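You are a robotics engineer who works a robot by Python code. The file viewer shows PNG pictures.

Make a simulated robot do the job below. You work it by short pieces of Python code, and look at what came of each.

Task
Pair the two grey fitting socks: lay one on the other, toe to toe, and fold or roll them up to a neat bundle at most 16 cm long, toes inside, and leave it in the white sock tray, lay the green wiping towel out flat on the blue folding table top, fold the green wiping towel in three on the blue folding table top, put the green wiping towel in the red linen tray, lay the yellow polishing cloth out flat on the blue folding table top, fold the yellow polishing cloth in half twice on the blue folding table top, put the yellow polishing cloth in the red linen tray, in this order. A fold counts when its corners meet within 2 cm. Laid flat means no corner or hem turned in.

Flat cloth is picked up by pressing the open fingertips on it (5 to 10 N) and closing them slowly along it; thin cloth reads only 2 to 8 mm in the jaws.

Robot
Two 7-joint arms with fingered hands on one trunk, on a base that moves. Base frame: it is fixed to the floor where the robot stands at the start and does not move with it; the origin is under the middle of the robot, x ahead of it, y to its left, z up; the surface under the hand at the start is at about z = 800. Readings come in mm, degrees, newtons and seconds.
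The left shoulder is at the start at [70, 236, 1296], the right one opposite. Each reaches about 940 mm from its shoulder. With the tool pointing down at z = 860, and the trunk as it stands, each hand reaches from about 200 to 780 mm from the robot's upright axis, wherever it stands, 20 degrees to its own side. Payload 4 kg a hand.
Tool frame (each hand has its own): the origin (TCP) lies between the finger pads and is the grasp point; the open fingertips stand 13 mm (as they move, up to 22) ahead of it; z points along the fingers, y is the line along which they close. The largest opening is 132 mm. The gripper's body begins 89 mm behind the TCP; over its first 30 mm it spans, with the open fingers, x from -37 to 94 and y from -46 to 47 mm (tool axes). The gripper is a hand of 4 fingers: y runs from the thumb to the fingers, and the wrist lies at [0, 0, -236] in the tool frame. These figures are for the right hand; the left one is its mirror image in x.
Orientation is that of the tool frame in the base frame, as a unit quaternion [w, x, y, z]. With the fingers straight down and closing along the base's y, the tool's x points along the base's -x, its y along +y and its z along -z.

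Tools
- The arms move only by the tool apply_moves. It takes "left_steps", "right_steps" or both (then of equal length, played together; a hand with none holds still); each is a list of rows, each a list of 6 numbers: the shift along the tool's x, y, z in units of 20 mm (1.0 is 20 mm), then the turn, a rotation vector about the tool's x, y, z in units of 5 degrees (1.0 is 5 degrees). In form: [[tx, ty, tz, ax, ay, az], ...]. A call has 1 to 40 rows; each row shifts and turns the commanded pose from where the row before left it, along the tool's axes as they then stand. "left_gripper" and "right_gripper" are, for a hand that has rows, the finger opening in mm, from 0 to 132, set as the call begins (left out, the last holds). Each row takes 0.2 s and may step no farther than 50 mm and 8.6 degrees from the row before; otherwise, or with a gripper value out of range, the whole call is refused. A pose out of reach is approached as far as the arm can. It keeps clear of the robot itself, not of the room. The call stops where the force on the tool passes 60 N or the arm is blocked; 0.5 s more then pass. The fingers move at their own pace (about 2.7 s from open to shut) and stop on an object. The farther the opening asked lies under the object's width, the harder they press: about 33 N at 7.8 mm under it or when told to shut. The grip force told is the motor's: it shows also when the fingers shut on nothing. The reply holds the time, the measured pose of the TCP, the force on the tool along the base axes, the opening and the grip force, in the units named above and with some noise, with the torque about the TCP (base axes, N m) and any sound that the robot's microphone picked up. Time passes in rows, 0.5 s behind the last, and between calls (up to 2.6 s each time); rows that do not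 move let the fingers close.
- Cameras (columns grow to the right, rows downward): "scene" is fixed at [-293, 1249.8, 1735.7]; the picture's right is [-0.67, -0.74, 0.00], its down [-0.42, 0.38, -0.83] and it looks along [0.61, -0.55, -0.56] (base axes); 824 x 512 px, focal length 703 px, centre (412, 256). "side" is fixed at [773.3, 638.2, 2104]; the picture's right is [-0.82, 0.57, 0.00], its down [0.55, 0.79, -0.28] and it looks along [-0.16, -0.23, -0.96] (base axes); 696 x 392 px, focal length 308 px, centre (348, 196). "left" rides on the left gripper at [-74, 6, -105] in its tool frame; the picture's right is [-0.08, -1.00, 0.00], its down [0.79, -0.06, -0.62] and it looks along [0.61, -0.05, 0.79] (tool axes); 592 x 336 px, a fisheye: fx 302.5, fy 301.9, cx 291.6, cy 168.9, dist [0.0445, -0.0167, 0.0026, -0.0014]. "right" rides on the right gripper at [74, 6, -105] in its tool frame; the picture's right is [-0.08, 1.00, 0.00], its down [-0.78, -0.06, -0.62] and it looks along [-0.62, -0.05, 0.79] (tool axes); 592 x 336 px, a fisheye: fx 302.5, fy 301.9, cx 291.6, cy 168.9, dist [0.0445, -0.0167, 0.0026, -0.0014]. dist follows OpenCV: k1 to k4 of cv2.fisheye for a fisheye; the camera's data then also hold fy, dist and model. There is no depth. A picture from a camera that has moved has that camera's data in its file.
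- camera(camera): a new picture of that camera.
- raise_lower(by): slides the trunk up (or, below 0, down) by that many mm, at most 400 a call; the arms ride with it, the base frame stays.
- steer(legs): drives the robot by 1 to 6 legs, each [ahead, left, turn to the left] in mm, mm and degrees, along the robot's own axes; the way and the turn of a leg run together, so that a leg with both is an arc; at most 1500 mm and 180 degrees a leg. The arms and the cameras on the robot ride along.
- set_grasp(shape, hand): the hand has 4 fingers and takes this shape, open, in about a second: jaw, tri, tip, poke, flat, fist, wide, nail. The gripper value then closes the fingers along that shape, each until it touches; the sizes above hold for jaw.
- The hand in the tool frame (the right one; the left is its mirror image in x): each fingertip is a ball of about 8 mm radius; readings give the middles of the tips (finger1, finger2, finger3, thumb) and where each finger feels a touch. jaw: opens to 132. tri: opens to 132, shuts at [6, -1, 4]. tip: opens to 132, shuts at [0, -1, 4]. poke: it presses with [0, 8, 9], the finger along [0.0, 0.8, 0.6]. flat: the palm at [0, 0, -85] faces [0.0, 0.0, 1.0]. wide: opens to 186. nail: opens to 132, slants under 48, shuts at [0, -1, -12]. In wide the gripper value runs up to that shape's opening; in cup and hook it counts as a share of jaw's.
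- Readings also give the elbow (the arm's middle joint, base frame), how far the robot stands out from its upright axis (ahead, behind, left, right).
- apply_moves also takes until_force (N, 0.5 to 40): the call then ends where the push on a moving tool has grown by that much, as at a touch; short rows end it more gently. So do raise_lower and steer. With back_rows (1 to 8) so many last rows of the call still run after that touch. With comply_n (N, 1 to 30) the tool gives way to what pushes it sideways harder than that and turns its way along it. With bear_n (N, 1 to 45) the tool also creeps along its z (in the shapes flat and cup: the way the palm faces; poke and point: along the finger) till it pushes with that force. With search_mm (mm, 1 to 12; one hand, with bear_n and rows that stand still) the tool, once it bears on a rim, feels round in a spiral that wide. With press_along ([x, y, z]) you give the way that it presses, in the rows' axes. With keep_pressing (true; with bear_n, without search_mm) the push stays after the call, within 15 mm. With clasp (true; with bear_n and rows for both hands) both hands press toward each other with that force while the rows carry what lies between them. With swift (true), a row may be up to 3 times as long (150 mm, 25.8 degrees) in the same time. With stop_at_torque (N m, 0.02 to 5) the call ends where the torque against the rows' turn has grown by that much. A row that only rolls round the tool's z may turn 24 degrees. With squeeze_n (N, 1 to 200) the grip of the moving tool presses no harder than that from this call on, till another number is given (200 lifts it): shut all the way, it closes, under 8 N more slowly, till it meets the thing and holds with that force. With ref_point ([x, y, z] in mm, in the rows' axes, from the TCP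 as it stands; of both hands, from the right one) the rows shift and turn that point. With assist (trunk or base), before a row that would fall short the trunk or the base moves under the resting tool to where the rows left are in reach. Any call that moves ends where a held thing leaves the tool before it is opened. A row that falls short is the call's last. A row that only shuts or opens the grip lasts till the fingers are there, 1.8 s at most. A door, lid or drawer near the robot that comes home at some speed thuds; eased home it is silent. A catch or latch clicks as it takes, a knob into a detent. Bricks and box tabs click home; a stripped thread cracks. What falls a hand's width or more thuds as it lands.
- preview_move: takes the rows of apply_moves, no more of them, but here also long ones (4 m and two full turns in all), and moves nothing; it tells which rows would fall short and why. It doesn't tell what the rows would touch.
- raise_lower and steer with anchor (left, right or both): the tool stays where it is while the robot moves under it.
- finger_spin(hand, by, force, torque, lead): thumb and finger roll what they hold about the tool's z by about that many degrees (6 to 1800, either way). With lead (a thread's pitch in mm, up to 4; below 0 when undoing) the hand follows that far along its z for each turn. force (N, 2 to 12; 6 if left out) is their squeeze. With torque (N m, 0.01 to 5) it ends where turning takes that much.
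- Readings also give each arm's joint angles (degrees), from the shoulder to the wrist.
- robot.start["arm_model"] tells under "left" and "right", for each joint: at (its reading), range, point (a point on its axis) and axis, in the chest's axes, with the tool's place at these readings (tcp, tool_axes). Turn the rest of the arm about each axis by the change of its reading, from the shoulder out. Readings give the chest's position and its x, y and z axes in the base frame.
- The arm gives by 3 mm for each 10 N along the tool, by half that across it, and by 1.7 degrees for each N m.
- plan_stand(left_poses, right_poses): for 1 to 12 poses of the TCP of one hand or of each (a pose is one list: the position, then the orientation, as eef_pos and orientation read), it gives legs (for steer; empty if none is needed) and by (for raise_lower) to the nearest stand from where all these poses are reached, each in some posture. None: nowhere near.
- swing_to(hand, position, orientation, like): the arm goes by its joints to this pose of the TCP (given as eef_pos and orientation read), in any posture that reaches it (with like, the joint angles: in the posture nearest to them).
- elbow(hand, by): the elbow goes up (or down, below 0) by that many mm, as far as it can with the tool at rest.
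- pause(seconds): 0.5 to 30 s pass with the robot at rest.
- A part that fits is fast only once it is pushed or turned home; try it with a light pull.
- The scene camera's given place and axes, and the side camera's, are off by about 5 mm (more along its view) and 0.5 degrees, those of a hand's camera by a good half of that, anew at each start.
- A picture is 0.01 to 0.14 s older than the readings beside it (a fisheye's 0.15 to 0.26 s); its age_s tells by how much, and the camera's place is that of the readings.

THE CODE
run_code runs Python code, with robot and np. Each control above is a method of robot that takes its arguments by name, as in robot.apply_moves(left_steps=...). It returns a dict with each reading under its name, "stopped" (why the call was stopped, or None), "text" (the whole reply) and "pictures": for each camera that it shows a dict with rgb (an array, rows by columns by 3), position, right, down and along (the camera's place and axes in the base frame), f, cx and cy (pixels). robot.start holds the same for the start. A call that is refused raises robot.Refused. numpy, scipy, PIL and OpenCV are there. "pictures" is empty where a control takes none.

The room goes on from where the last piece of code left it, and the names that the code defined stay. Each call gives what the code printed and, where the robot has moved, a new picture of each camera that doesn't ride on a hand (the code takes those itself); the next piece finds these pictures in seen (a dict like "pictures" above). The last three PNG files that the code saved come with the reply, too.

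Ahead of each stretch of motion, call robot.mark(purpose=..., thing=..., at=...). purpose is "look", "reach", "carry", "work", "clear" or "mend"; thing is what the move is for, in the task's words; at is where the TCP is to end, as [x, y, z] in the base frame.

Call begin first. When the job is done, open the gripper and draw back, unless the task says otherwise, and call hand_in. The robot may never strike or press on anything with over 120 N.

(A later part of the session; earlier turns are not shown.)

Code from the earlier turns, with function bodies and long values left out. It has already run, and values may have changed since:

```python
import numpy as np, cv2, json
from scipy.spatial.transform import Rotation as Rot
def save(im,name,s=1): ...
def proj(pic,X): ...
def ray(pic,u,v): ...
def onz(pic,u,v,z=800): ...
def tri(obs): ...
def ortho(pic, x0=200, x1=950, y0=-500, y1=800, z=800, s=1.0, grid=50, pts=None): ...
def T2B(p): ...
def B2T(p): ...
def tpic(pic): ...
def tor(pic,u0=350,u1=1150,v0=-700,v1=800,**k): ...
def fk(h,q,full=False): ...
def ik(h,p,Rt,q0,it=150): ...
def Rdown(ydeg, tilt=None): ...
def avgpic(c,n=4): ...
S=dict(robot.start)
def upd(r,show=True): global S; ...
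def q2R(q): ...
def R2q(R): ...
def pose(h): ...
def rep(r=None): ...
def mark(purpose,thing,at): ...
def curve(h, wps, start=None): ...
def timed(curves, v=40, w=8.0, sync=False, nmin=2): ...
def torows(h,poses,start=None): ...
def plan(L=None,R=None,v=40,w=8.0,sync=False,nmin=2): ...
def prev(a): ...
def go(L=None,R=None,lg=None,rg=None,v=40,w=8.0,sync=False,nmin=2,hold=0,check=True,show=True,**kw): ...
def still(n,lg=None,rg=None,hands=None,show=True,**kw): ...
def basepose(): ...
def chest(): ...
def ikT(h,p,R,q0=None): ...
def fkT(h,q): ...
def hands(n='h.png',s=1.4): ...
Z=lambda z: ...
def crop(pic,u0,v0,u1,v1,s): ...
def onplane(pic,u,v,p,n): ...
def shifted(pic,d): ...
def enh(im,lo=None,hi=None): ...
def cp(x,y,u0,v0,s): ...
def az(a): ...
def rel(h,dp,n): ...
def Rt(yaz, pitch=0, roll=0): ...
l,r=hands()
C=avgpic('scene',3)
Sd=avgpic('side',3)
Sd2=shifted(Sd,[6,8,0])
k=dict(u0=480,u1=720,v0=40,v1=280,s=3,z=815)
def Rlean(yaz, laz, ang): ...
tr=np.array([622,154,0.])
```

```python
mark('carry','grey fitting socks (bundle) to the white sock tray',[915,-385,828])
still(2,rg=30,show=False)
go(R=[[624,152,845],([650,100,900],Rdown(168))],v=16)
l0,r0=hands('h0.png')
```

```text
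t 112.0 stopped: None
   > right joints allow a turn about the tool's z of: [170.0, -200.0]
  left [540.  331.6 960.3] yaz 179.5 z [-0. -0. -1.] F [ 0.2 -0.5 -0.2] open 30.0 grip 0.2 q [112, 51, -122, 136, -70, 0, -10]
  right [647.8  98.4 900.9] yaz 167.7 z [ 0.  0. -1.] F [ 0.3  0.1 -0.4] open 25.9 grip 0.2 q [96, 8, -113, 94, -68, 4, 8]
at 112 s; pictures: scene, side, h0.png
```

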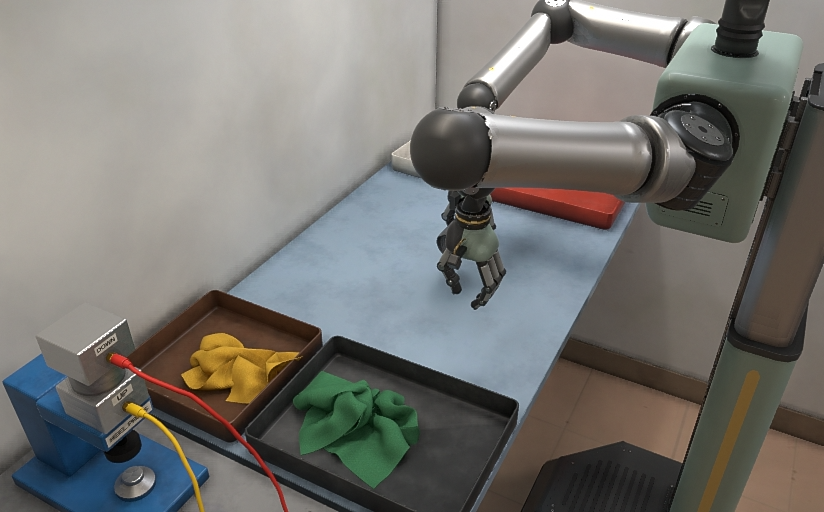

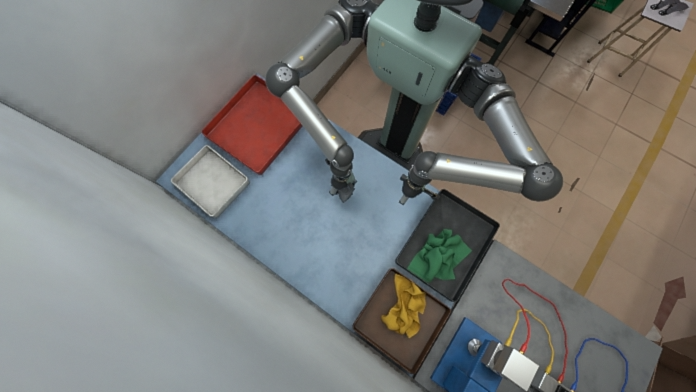

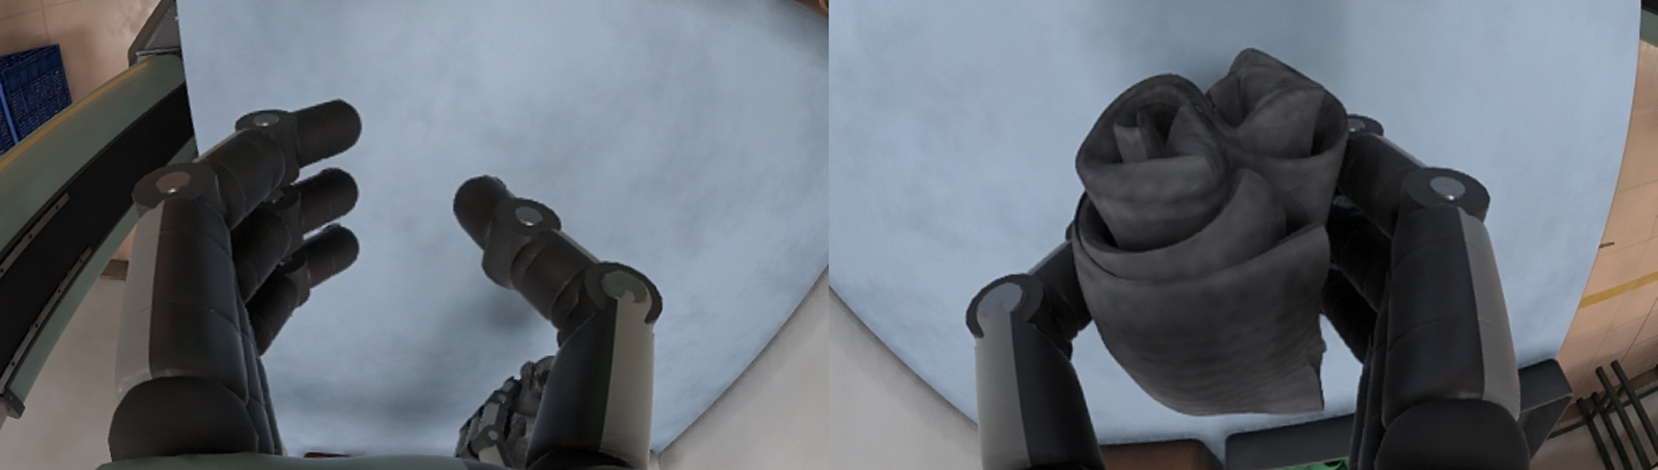

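```python
Rw=Rlean(250,-20,23)
go(R=[[780,-150,935],([905,-375,910],Rw),[916,-385,870],[916,-385,832]],v=32)
l0,r0=hands('h0.png')
C=avgpic('scene',2);save(crop(C,370,80,530,200,6),'b.png')
```

```text
t 117.3 stopped: None
   > right joints allow a turn about the tool's z of: [360.0, -50.0]
  left [538.6 331.6 959.8] yaz 179.5 z [-0. -0. -1.] F [-0.4 -0.4  1.3] open 30.0 grip 0.1 q [112, 52, -122, 136, -70, 0, -10]
  right [ 920.1 -383.8  834.3] yaz 249.9 z [ 0.37 -0.13 -0.92] F [ 0.2 -0.3 -0.1] open 25.3 grip 0.6 q [83, 31, -128, 36, -38, 13, -137]
at 118 s; pictures: scene, side, h0.png, b.png
```

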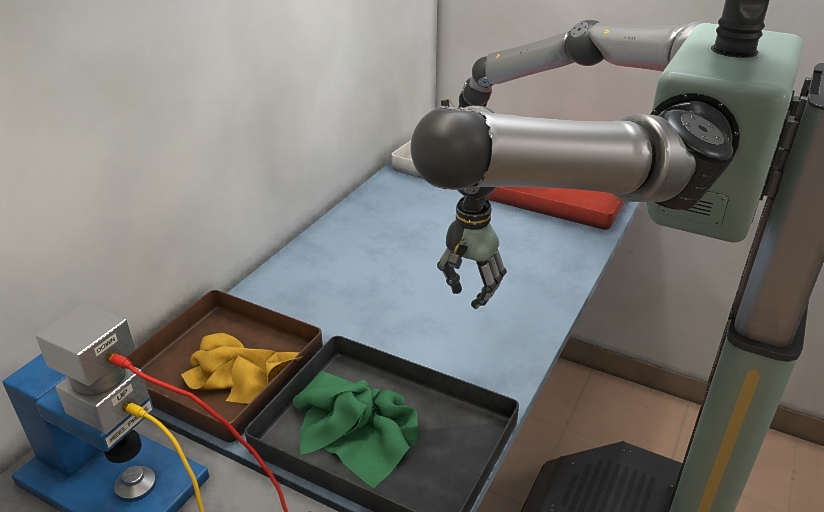

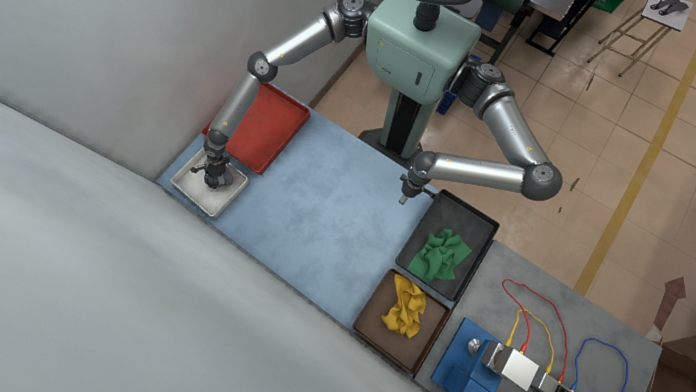

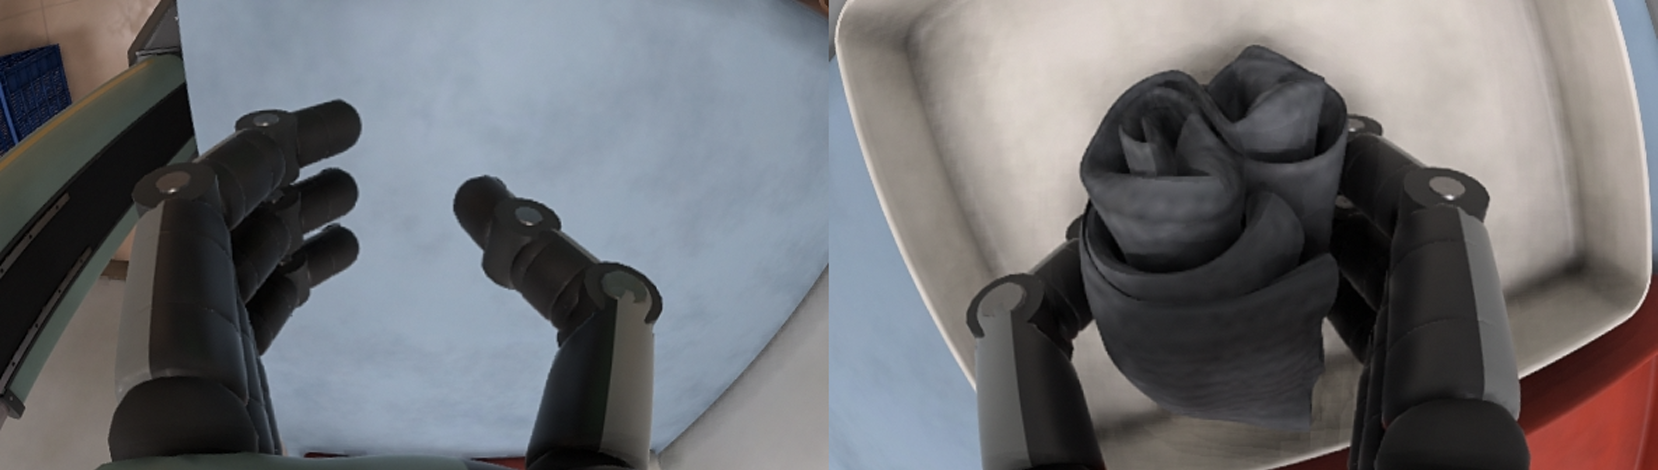

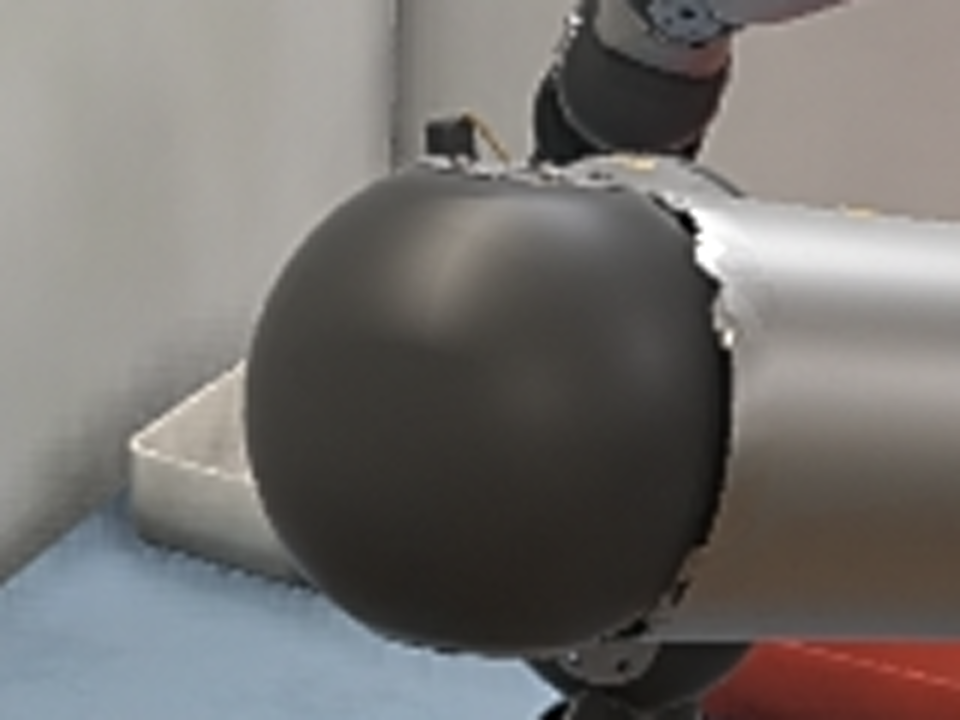

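```python
go(R=[[919,-384,827]],v=4,show=False)
mark('clear','grey fitting socks (bundle)',[890,-370,920])
still(9,rg=112)
l0,r0=hands('h0.png')
go(R=[[912,-381,860],[885,-368,925]],v=22)
l,r=hands()
save(enh(tor(r,u0=800,u1=1080,v0=-560,v1=-240,s=3,z=820),10,220),'c.png')
```

```text
t 122.7 stopped: None
   > left_mean force: [0.1, -0.09, 0.04]
   > right_mean force: [0.17, 0.0, 0.5]
   > right joints allow a turn about the tool's z of: [360.0, -50.0]
  left [538.6 331.5 959.9] yaz 179.5 z [-0. -0. -1.] F [ 1.  -0.2  0. ] open 30.0 grip 0.0 q [112, 52, -122, 136, -70, 0, -10]
  right [ 917.4 -383.3  828.7] yaz 250.2 z [ 0.37 -0.13 -0.92] F [-0.9  0.1 -0.2] open 112.5 grip 0.1 q [82, 31, -128, 36, -38, 13, -138]
t 124.4 stopped: None
   > right joints allow a turn about the tool's z of: [360.0, -50.0]
  left [538.7 331.4 959.8] yaz 179.5 z [-0. -0. -1.] F [ 0.2  0.6 -0.4] open 30.0 grip 0.1 q [112, 51, -122, 136, -70, 0, -10]
  right [ 885.  -368.2  920.7] yaz 250.2 z [ 0.37 -0.13 -0.92] F [1.2 0.6 0.2] open 112.5 grip 0.1 q [98, 43, -126, 64, -48, 2, -135]
at 124 s; pictures: scene, side, h0.png, h.png, c.png
```

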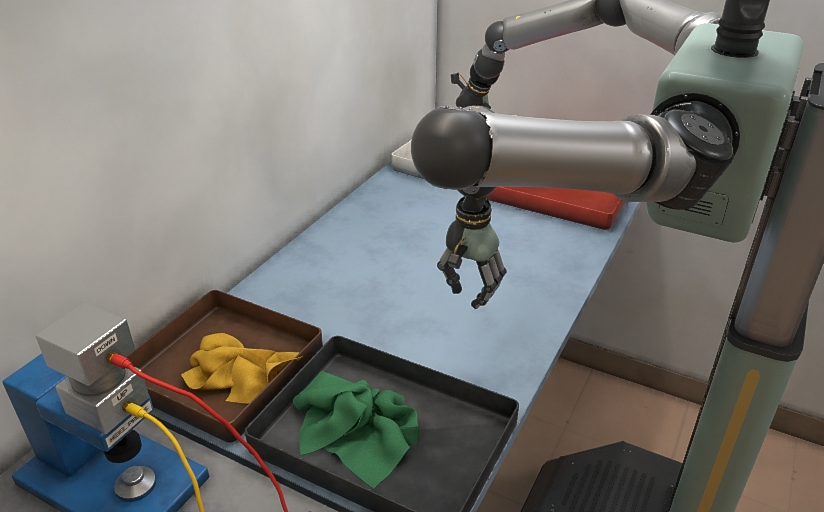

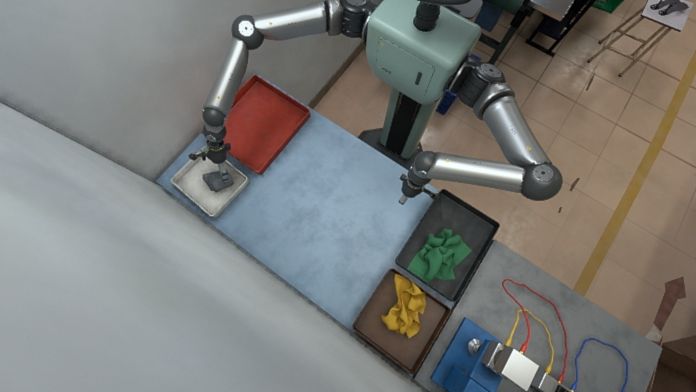

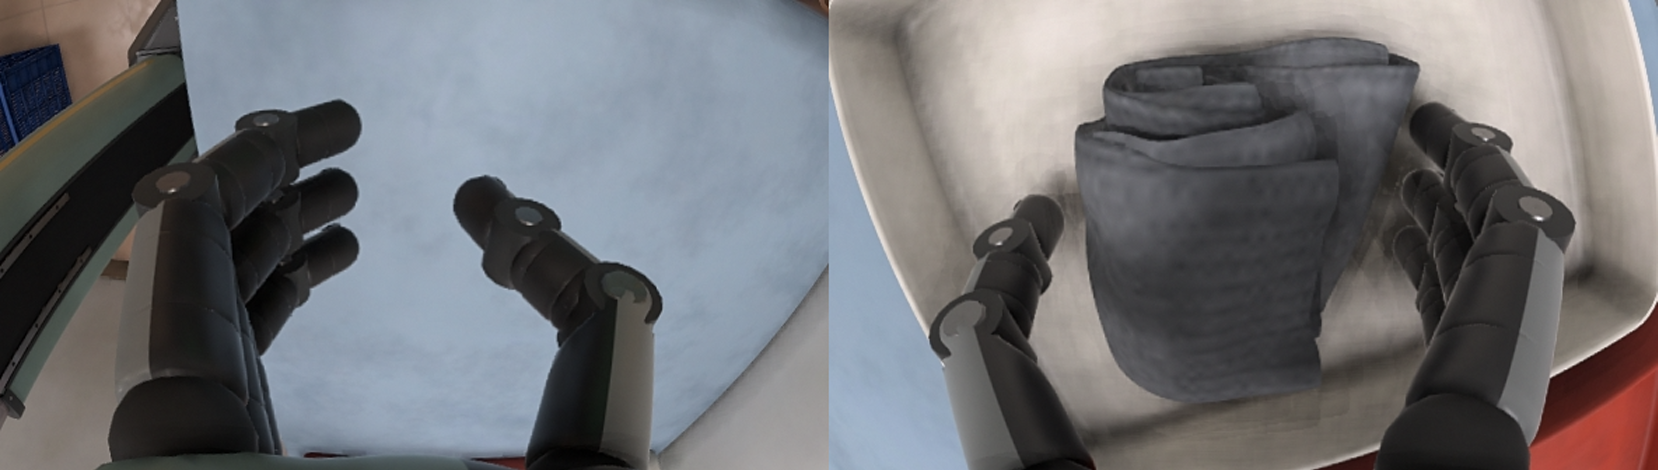

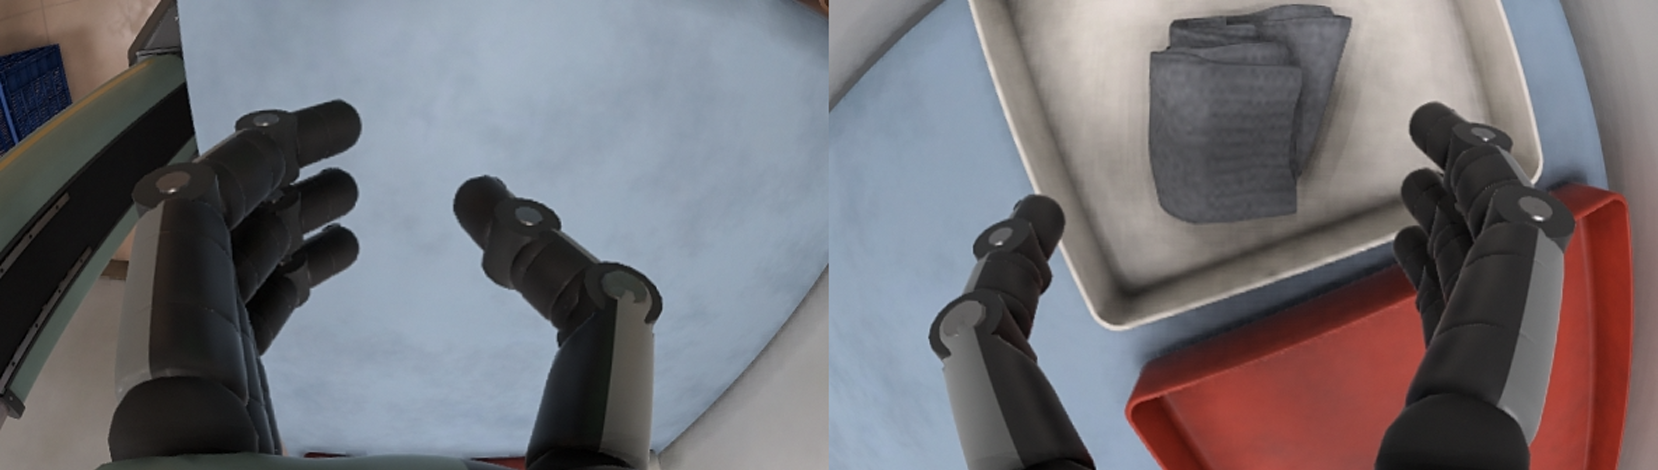

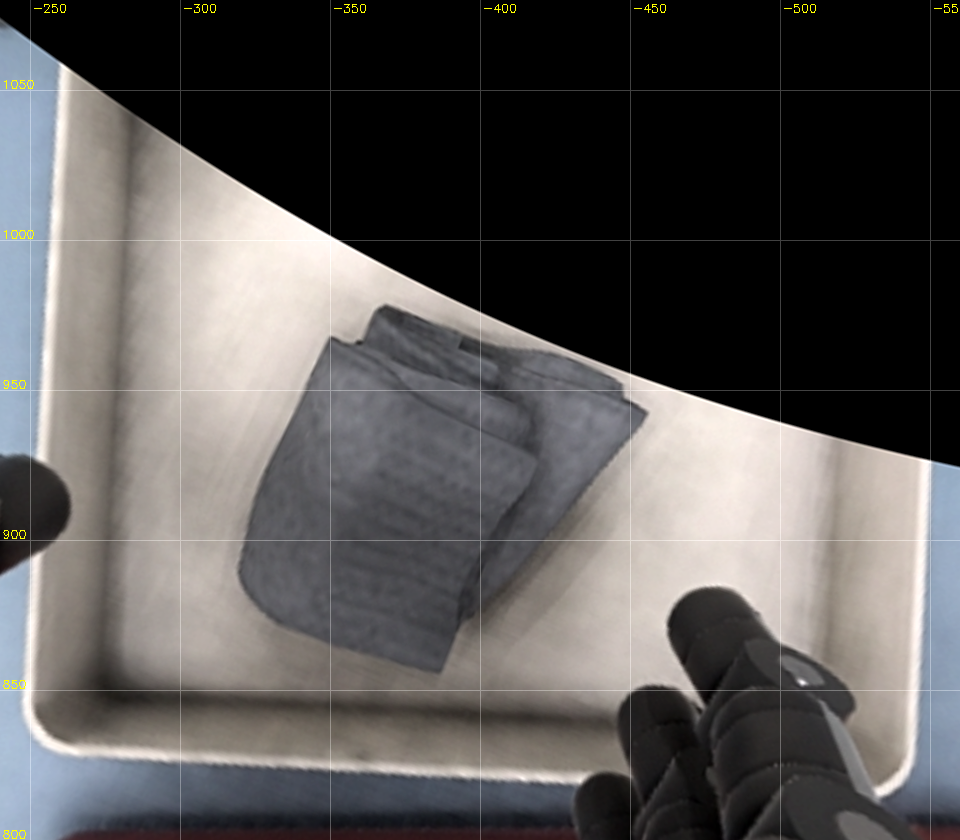

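```python
C=avgpic('scene',8);Sd=avgpic('side',8)
def genh(im,g=0.8):
    x=im.astype(float)/255;x=x/np.percentile(x,99.5);return (np.clip(x,0,1)**g*255).astype(np.uint8)
save(genh(crop(C,280,360,430,495,8)),'a.png');save(genh(crop(Sd,400,220,480,292,14)),'b.png')
save(genh(crop(C,170,320,310,415,9)),'c.png')
```

```text
at 124 s; pictures: a.png, b.png, c.png
```

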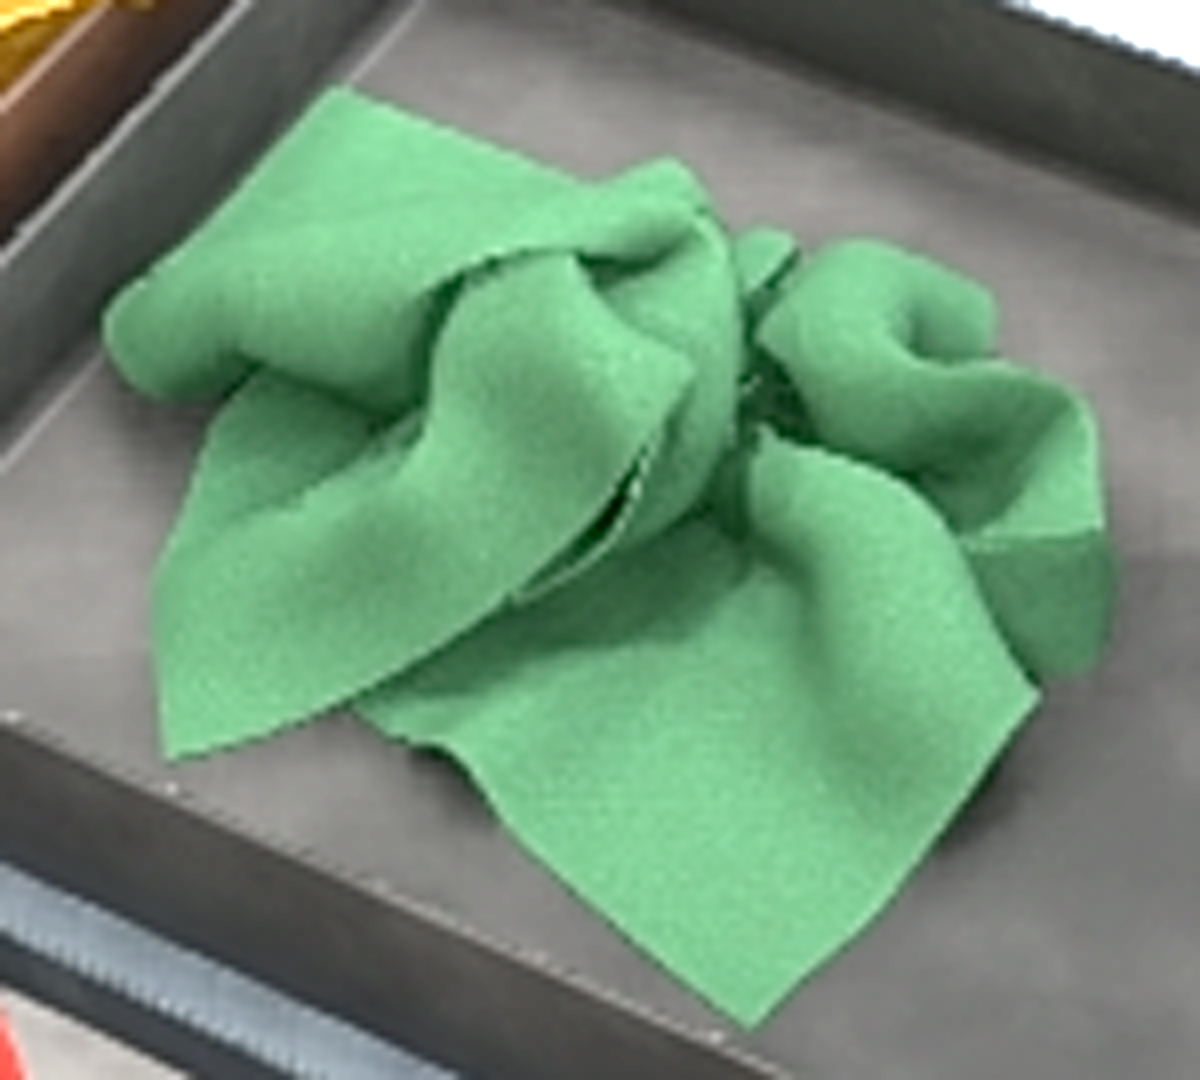

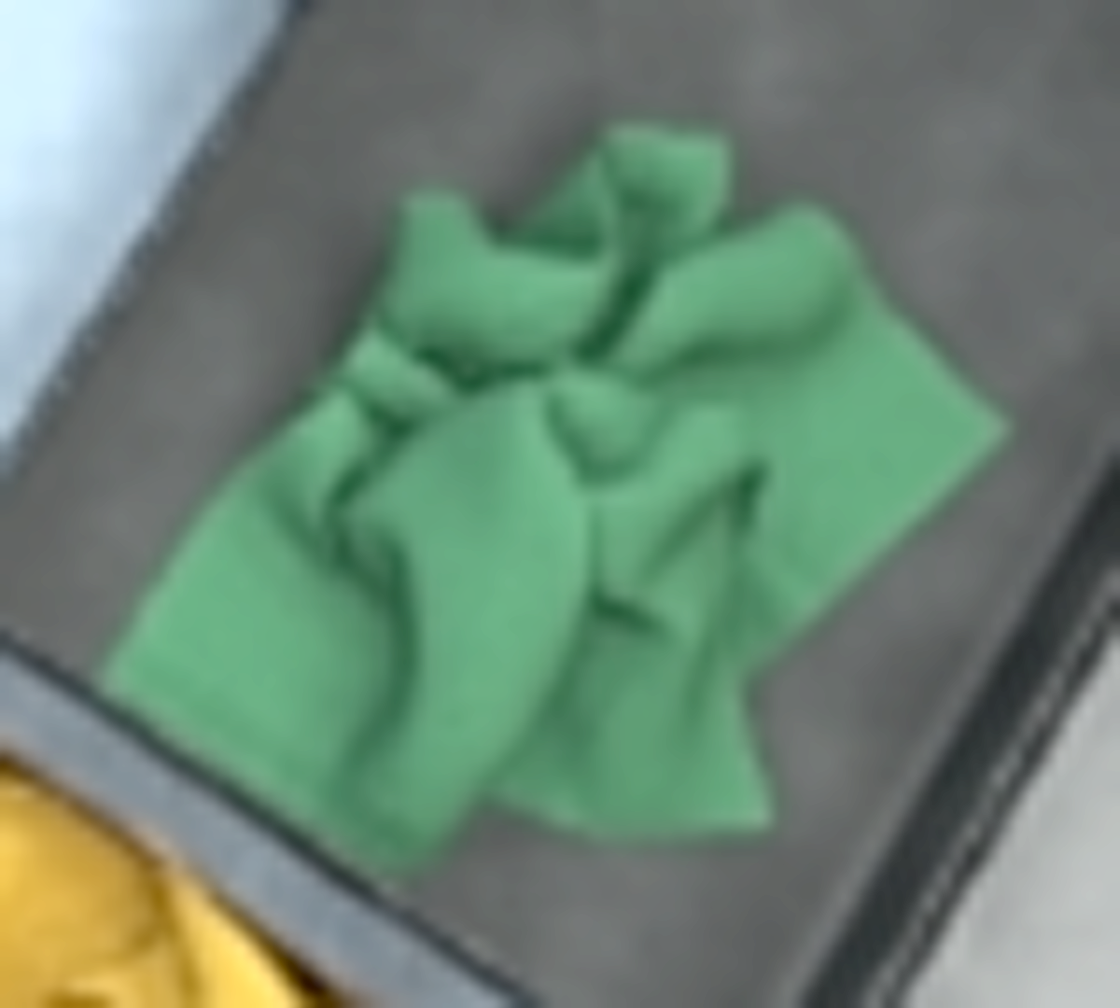

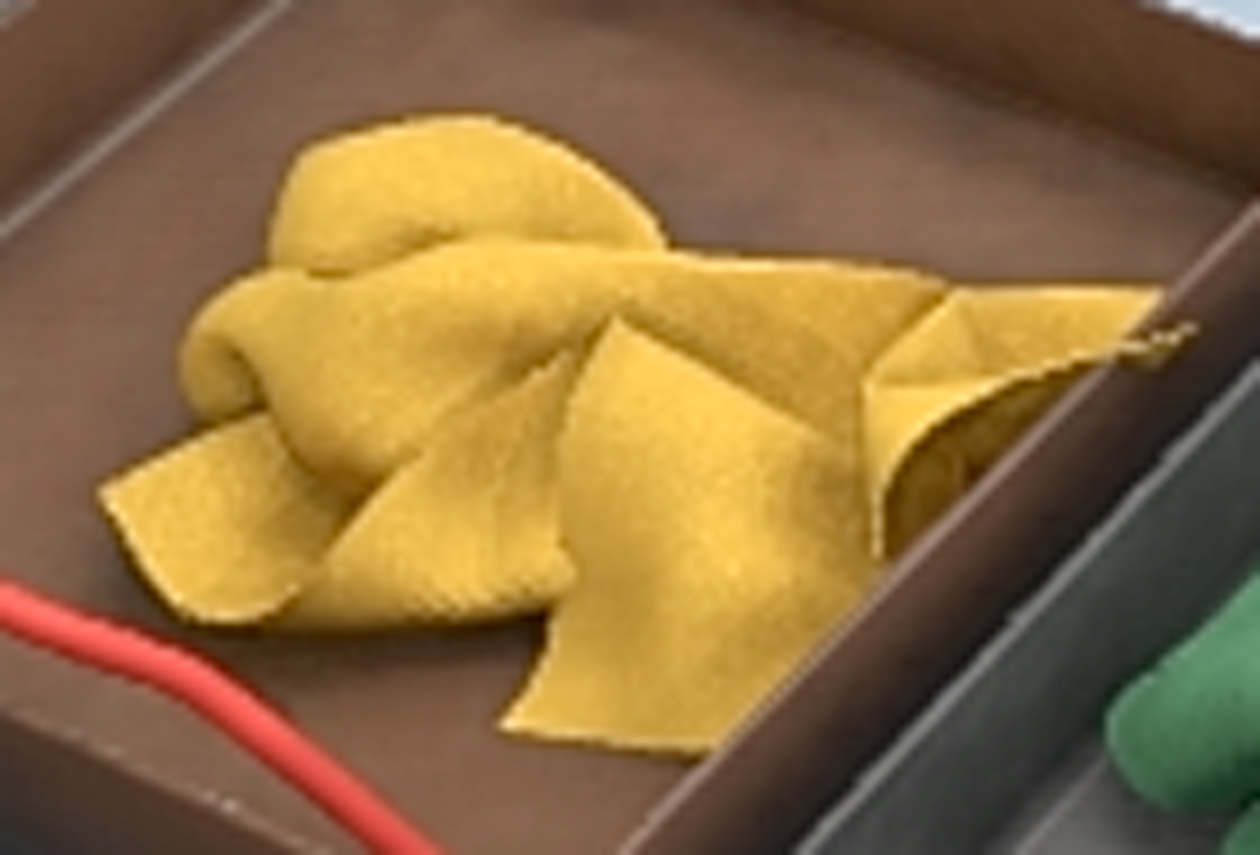

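```python
mark('reach','green wiping towel',[680,620,960])
go(R=[[860,-300,960],([790,10,965],Rdown(222))],rg=26,v=42)
upd(robot.steer(legs=[[58,160,40]]));print(basepose())
l,r=hands()
```

```text
t 127.1 stopped: None
   > right joints allow a turn about the tool's z of: [250.0, -120.0]
  left [539.5 331.2 960.9] yaz 179.5 z [-0. -0. -1.] F [0.2 0.5 0.8] open 30.0 grip 0.0 q [112, 51, -122, 136, -70, 0, -10]
  right [786.   13.6 965.9] yaz 221.9 z [ 0. -0. -1.] F [-0.5 -1.   0.4] open 25.6 grip 0.1 q [100, 11, -113, 69, -74, 17, -73]
t 129.8 stopped: None
  left [290.9 688.3 959.4] yaz 220.6 z [ 0. -0. -1.] F [-0.   0.2  0. ] open 30.0 grip 0.1 q [112, 52, -122, 136, -70, 0, -10]
  right [686.8 609.  966.3] yaz 263.0 z [ 0. -0. -1.] F [ 0.1 -0.4  0. ] open 25.6 grip 0.0 q [100, 11, -113, 69, -74, 17, -74]
(array([161.1, 259.2]), 40.5)
at 130 s; pictures: scene, side, h.png
```

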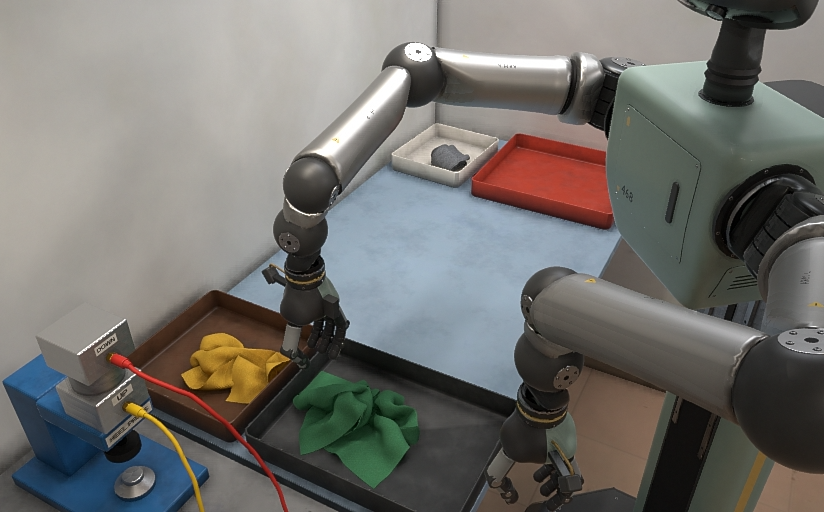

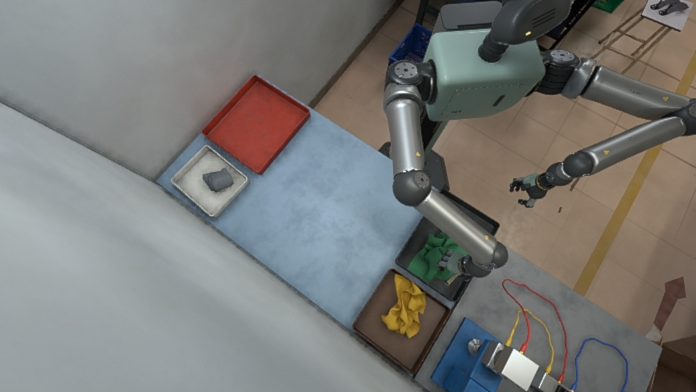

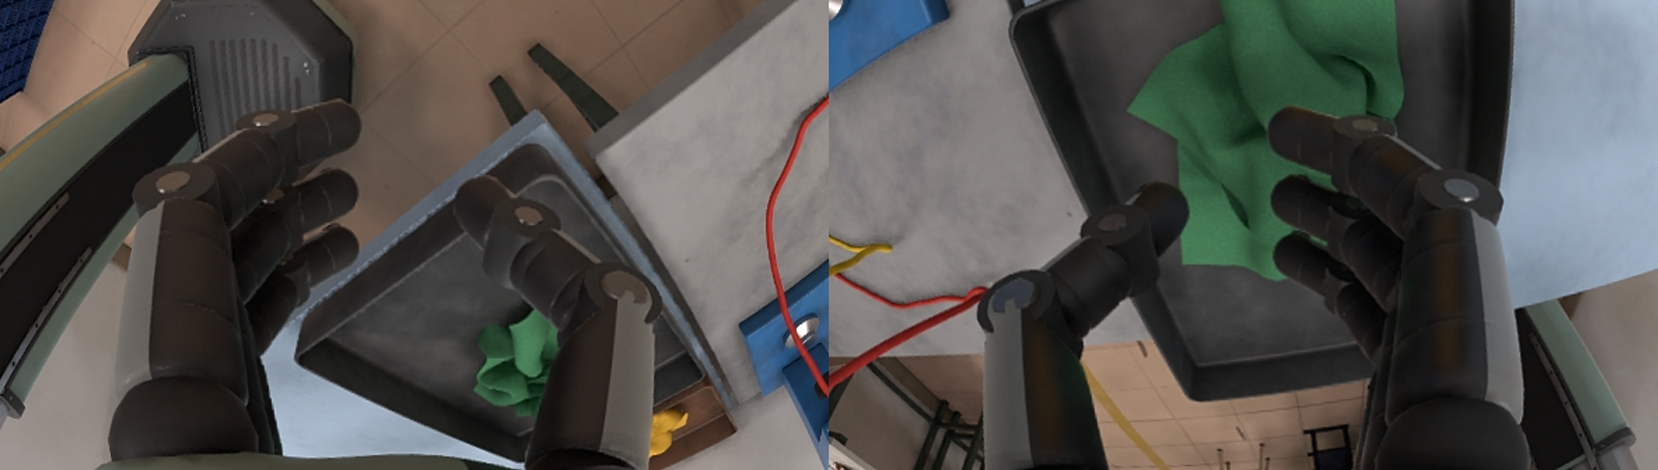

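```python
r=avgpic('right',4);l=avgpic('left',2)
save(genh(crop(r,110,0,460,300,3.6)),'a.png')
save(np.hstack([genh(tor(r,u0=470,u1=800,v0=450,v1=760,s=2.5,z=805)),genh(tor(shifted(C,[-2,9,0]),u0=470,u1=800,v0=450,v1=760,s=2.5,z=805))]),'b.png')
C2=shifted(C,[-2,9,0]);Sd2=shifted(Sd,[6,8,0])
for nm,a,b,c in [('G2',(168,760),((1127-829)/1.4,110/1.4),(775,828)),('G3',(755,1028),((1183-829)/1.4,264/1.4),(1012,428))]:
    X,er=tri([(C2,*cp(*a,280,360,8)),(r,*b)]);print(nm,np.round(B2T(X)),np.round(er,1))
    X,er=tri([(C2,*cp(*a,280,360,8)),(Sd2,*cp(*c,400,220,14))]);print(nm,np.round(B2T(X)),np.round(er,1))
# thumb joints in tool frame
p,R=pose('right');rt=tpic(r)
for px in [((1115-829)/1.4,222/1.4),((1015-829)/1.4,293/1.4),((978-829)/1.4,305/1.4)]:
    X=onplane(rt,*px,p+R[:,0]*9,R[:,0]);print(np.round(R.T@(X-p)))
for px in [((1365-829)/1.4,125/1.4),((1460-829)/1.4,190/1.4),((1502-829)/1.4,195/1.4)]:
    X=onplane(rt,*px,p+R[:,0]*32,R[:,0]);print(np.round(R.T@(X-p)))
print('wall top',np.round(onz(rt,(1060-829)/1.4,140/1.4,852)),np.round(onz(rt,(1140-829)/1.4,305/1.4,852)))
```

```text
G2 [678. 686. 808.] [1.1 1.1]
G2 [679. 684. 806.] [0.8 0.8]
G3 [537. 686. 806.] [1.8 1.8]
G3 [537. 684. 806.] [0.6 0.6]
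[  9. -35. -10.]
[  9. -56. -37.]
[  9. -66. -42.]
[32. 33. -8.]
[ 32.  45. -40.]
[ 32.  54. -42.]
wall top [685. 717. 852.] [543. 716. 852.]
at 130 s; pictures: a.png, b.png
```

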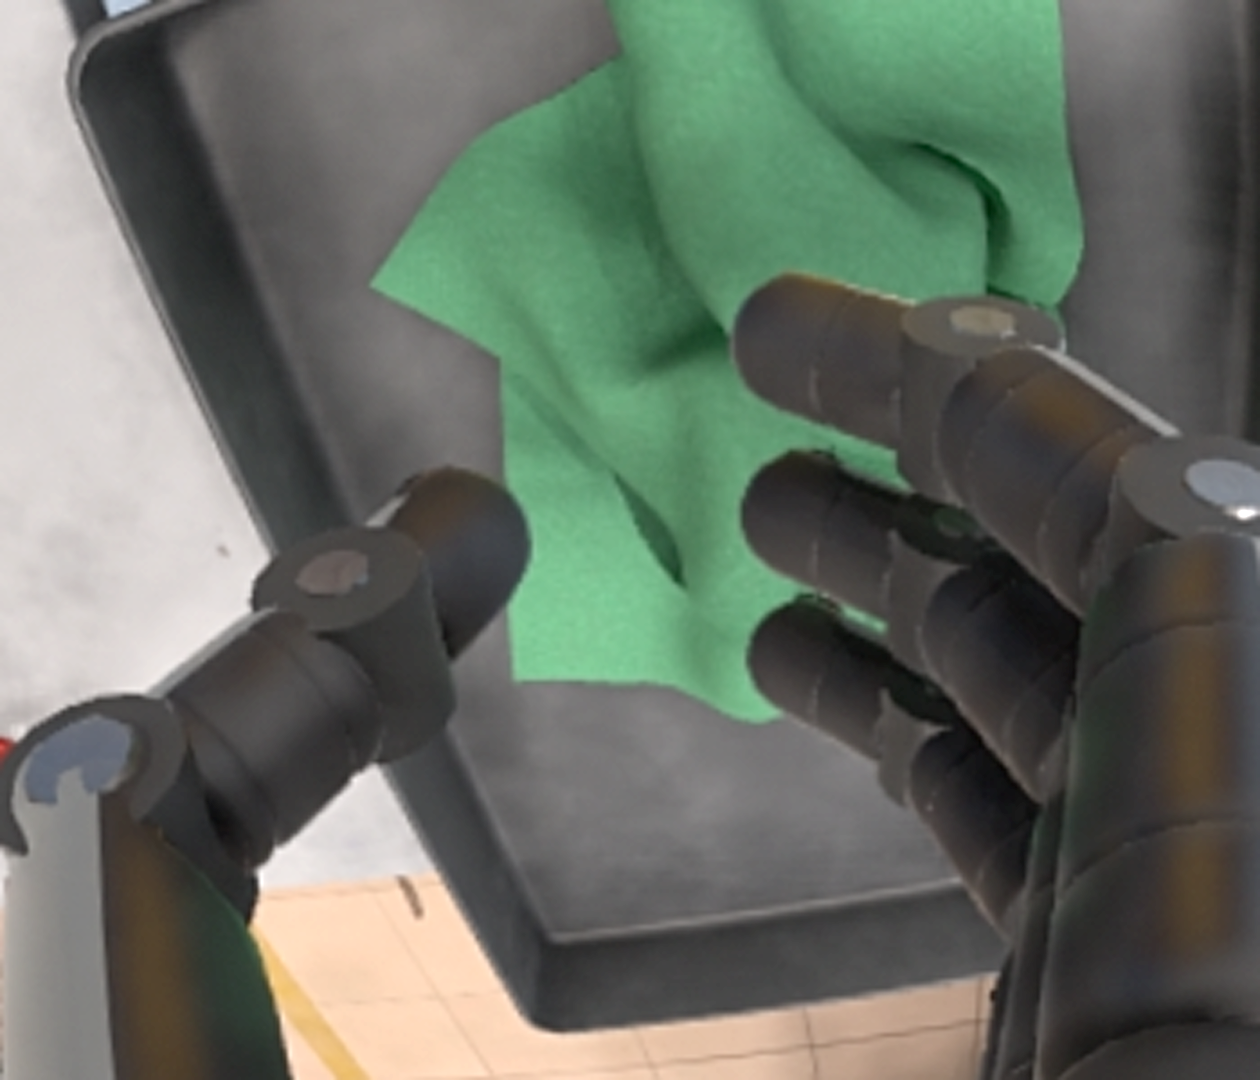

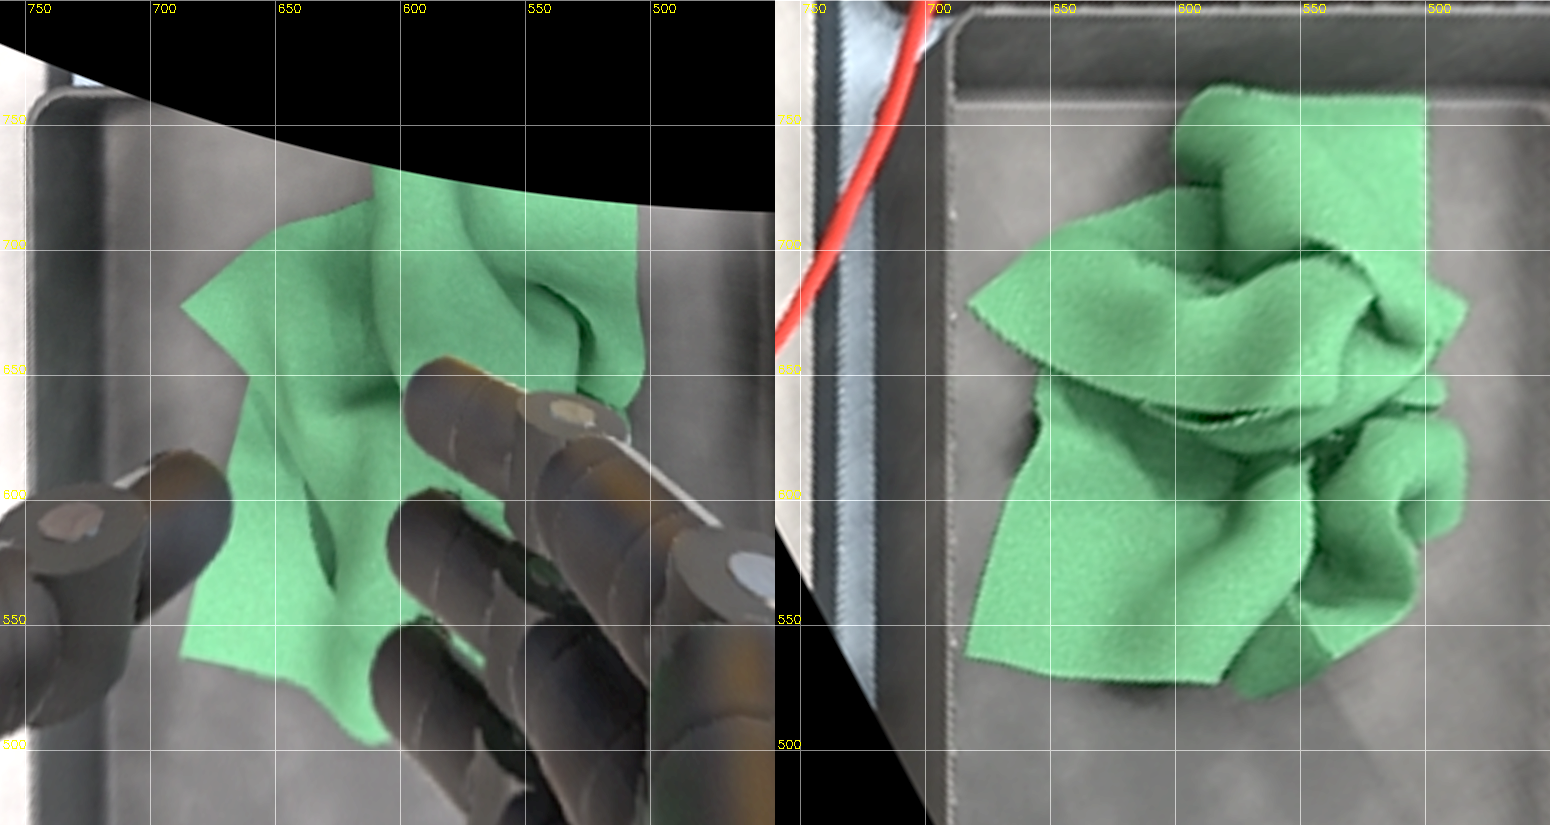

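```python
gL=np.array([545,675,0])+21*az(312);gR=np.array([676.6,673.3,0])+21*az(305)
mark('reach','green wiping towel (two corners)',gL+Z(818))
go(L=[([480,670,945],Rt(290,2)),(gL+Z(880),Rt(312,3))],R=[(gR+Z(880),Rt(305,3))],lg=24,rg=24,v=35)
l,r=hands()
k=dict(u0=470,u1=800,v0=500,v1=760,s=2.8,z=806)
save(np.hstack([genh(tor(l,pts=[[545,675],[559,659]],**k)),genh(tor(r,pts=[[676.6,673.3]],**k))]),'b.png')
```

```text
left hand would fall short: row 13 (row 13: the arm would meet the other arm; short by 12.0 mm and 2.0 degrees; another posture of the arm reaches the last pose; with assist the robot looks for a place from which the rows are in reach)
left fingertips at the last pose, as now bent (base frame): [[311.0, 779.0, 876.0], [321.0, 799.0, 876.0], [332.0, 820.0, 876.0], [280.0, 822.0, 876.0]]
right fingertips at the last pose, as now bent (base frame): [[455.0, 859.0, 876.0], [442.0, 840.0, 876.0], [429.0, 822.0, 876.0], [407.0, 865.0, 875.0]]
Traceback (most recent call last):
  File "code47", line 4, in <module>
    go(L=[([480,670,945],Rt(290,2)),(gL+Z(880),Rt(312,3))],R=[(gR+Z(880),Rt(305,3))],lg=24,rg=24,v=35)
    ~~^^^^^^^^^^^^^^^^^^^^^^^^^^^^^^^^^^^^^^^^^^^^^^^^^^^^^^^^^^^^^^^^^^^^^^^^^^^^^^^^^^^^^^^^^^^^^^^^
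  File "code7", line 76, in go
    if check and not prev(a): raise RuntimeError('out of reach')
                              ^^^^^^^^^^^^^^^^^^^^^^^^^^^^^^^^^^
RuntimeError: out of reach
at 130 s; pictures: scene, side
```

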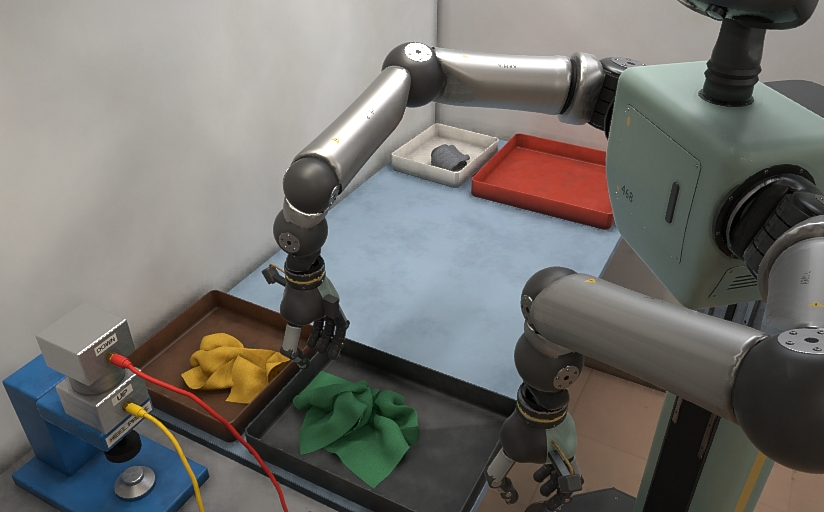

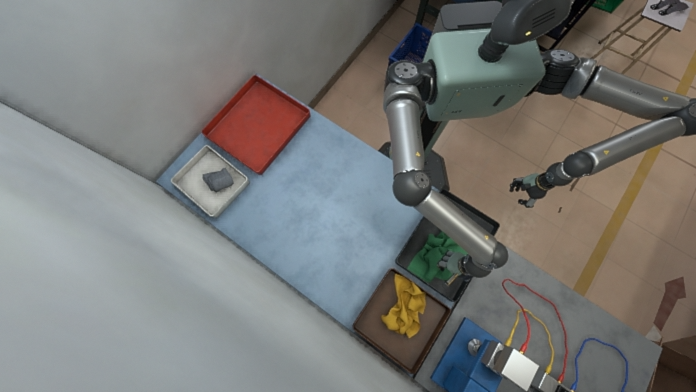

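```python
mark('reach','green wiping towel (far corner)',gR+Z(818))
go(L=[([440,675,935],Rt(285,2)),([510,662,890],Rt(312,3))],R=[[688,650,900],(gR+Z(850),Rt(305,3))],lg=24,rg=24,v=35)
l,r=hands()
k=dict(u0=470,u1=800,v0=500,v1=760,s=2.8,z=806)
save(np.hstack([genh(tor(l,pts=[[545,675],[559,659]],**k)),genh(tor(r,pts=[[676.6,673.3]],**k))]),'b.png')
```

```text
t 132.9 stopped: None
   > left joints allow a turn about the tool's z of: [260.0, -100.0]
   > right joints allow a turn about the tool's z of: [310.0, -60.0]
  left [511.1 663.3 888.5] yaz 312.0 z [ 0.03 -0.03 -1.  ] F [-0.1  0.6  0. ] open 24.8 grip 0.0 q [93, 20, -112, 93, -67, 2, 74]
  right [689.  658.5 850.1] yaz 304.9 z [ 0.03 -0.04 -1.  ] F [-0.2  0.4 -0.4] open 24.7 grip 0.0 q [89, -9, -133, 40, -61, 29, -117]
at 133 s; pictures: scene, side, h.png, b.png
```

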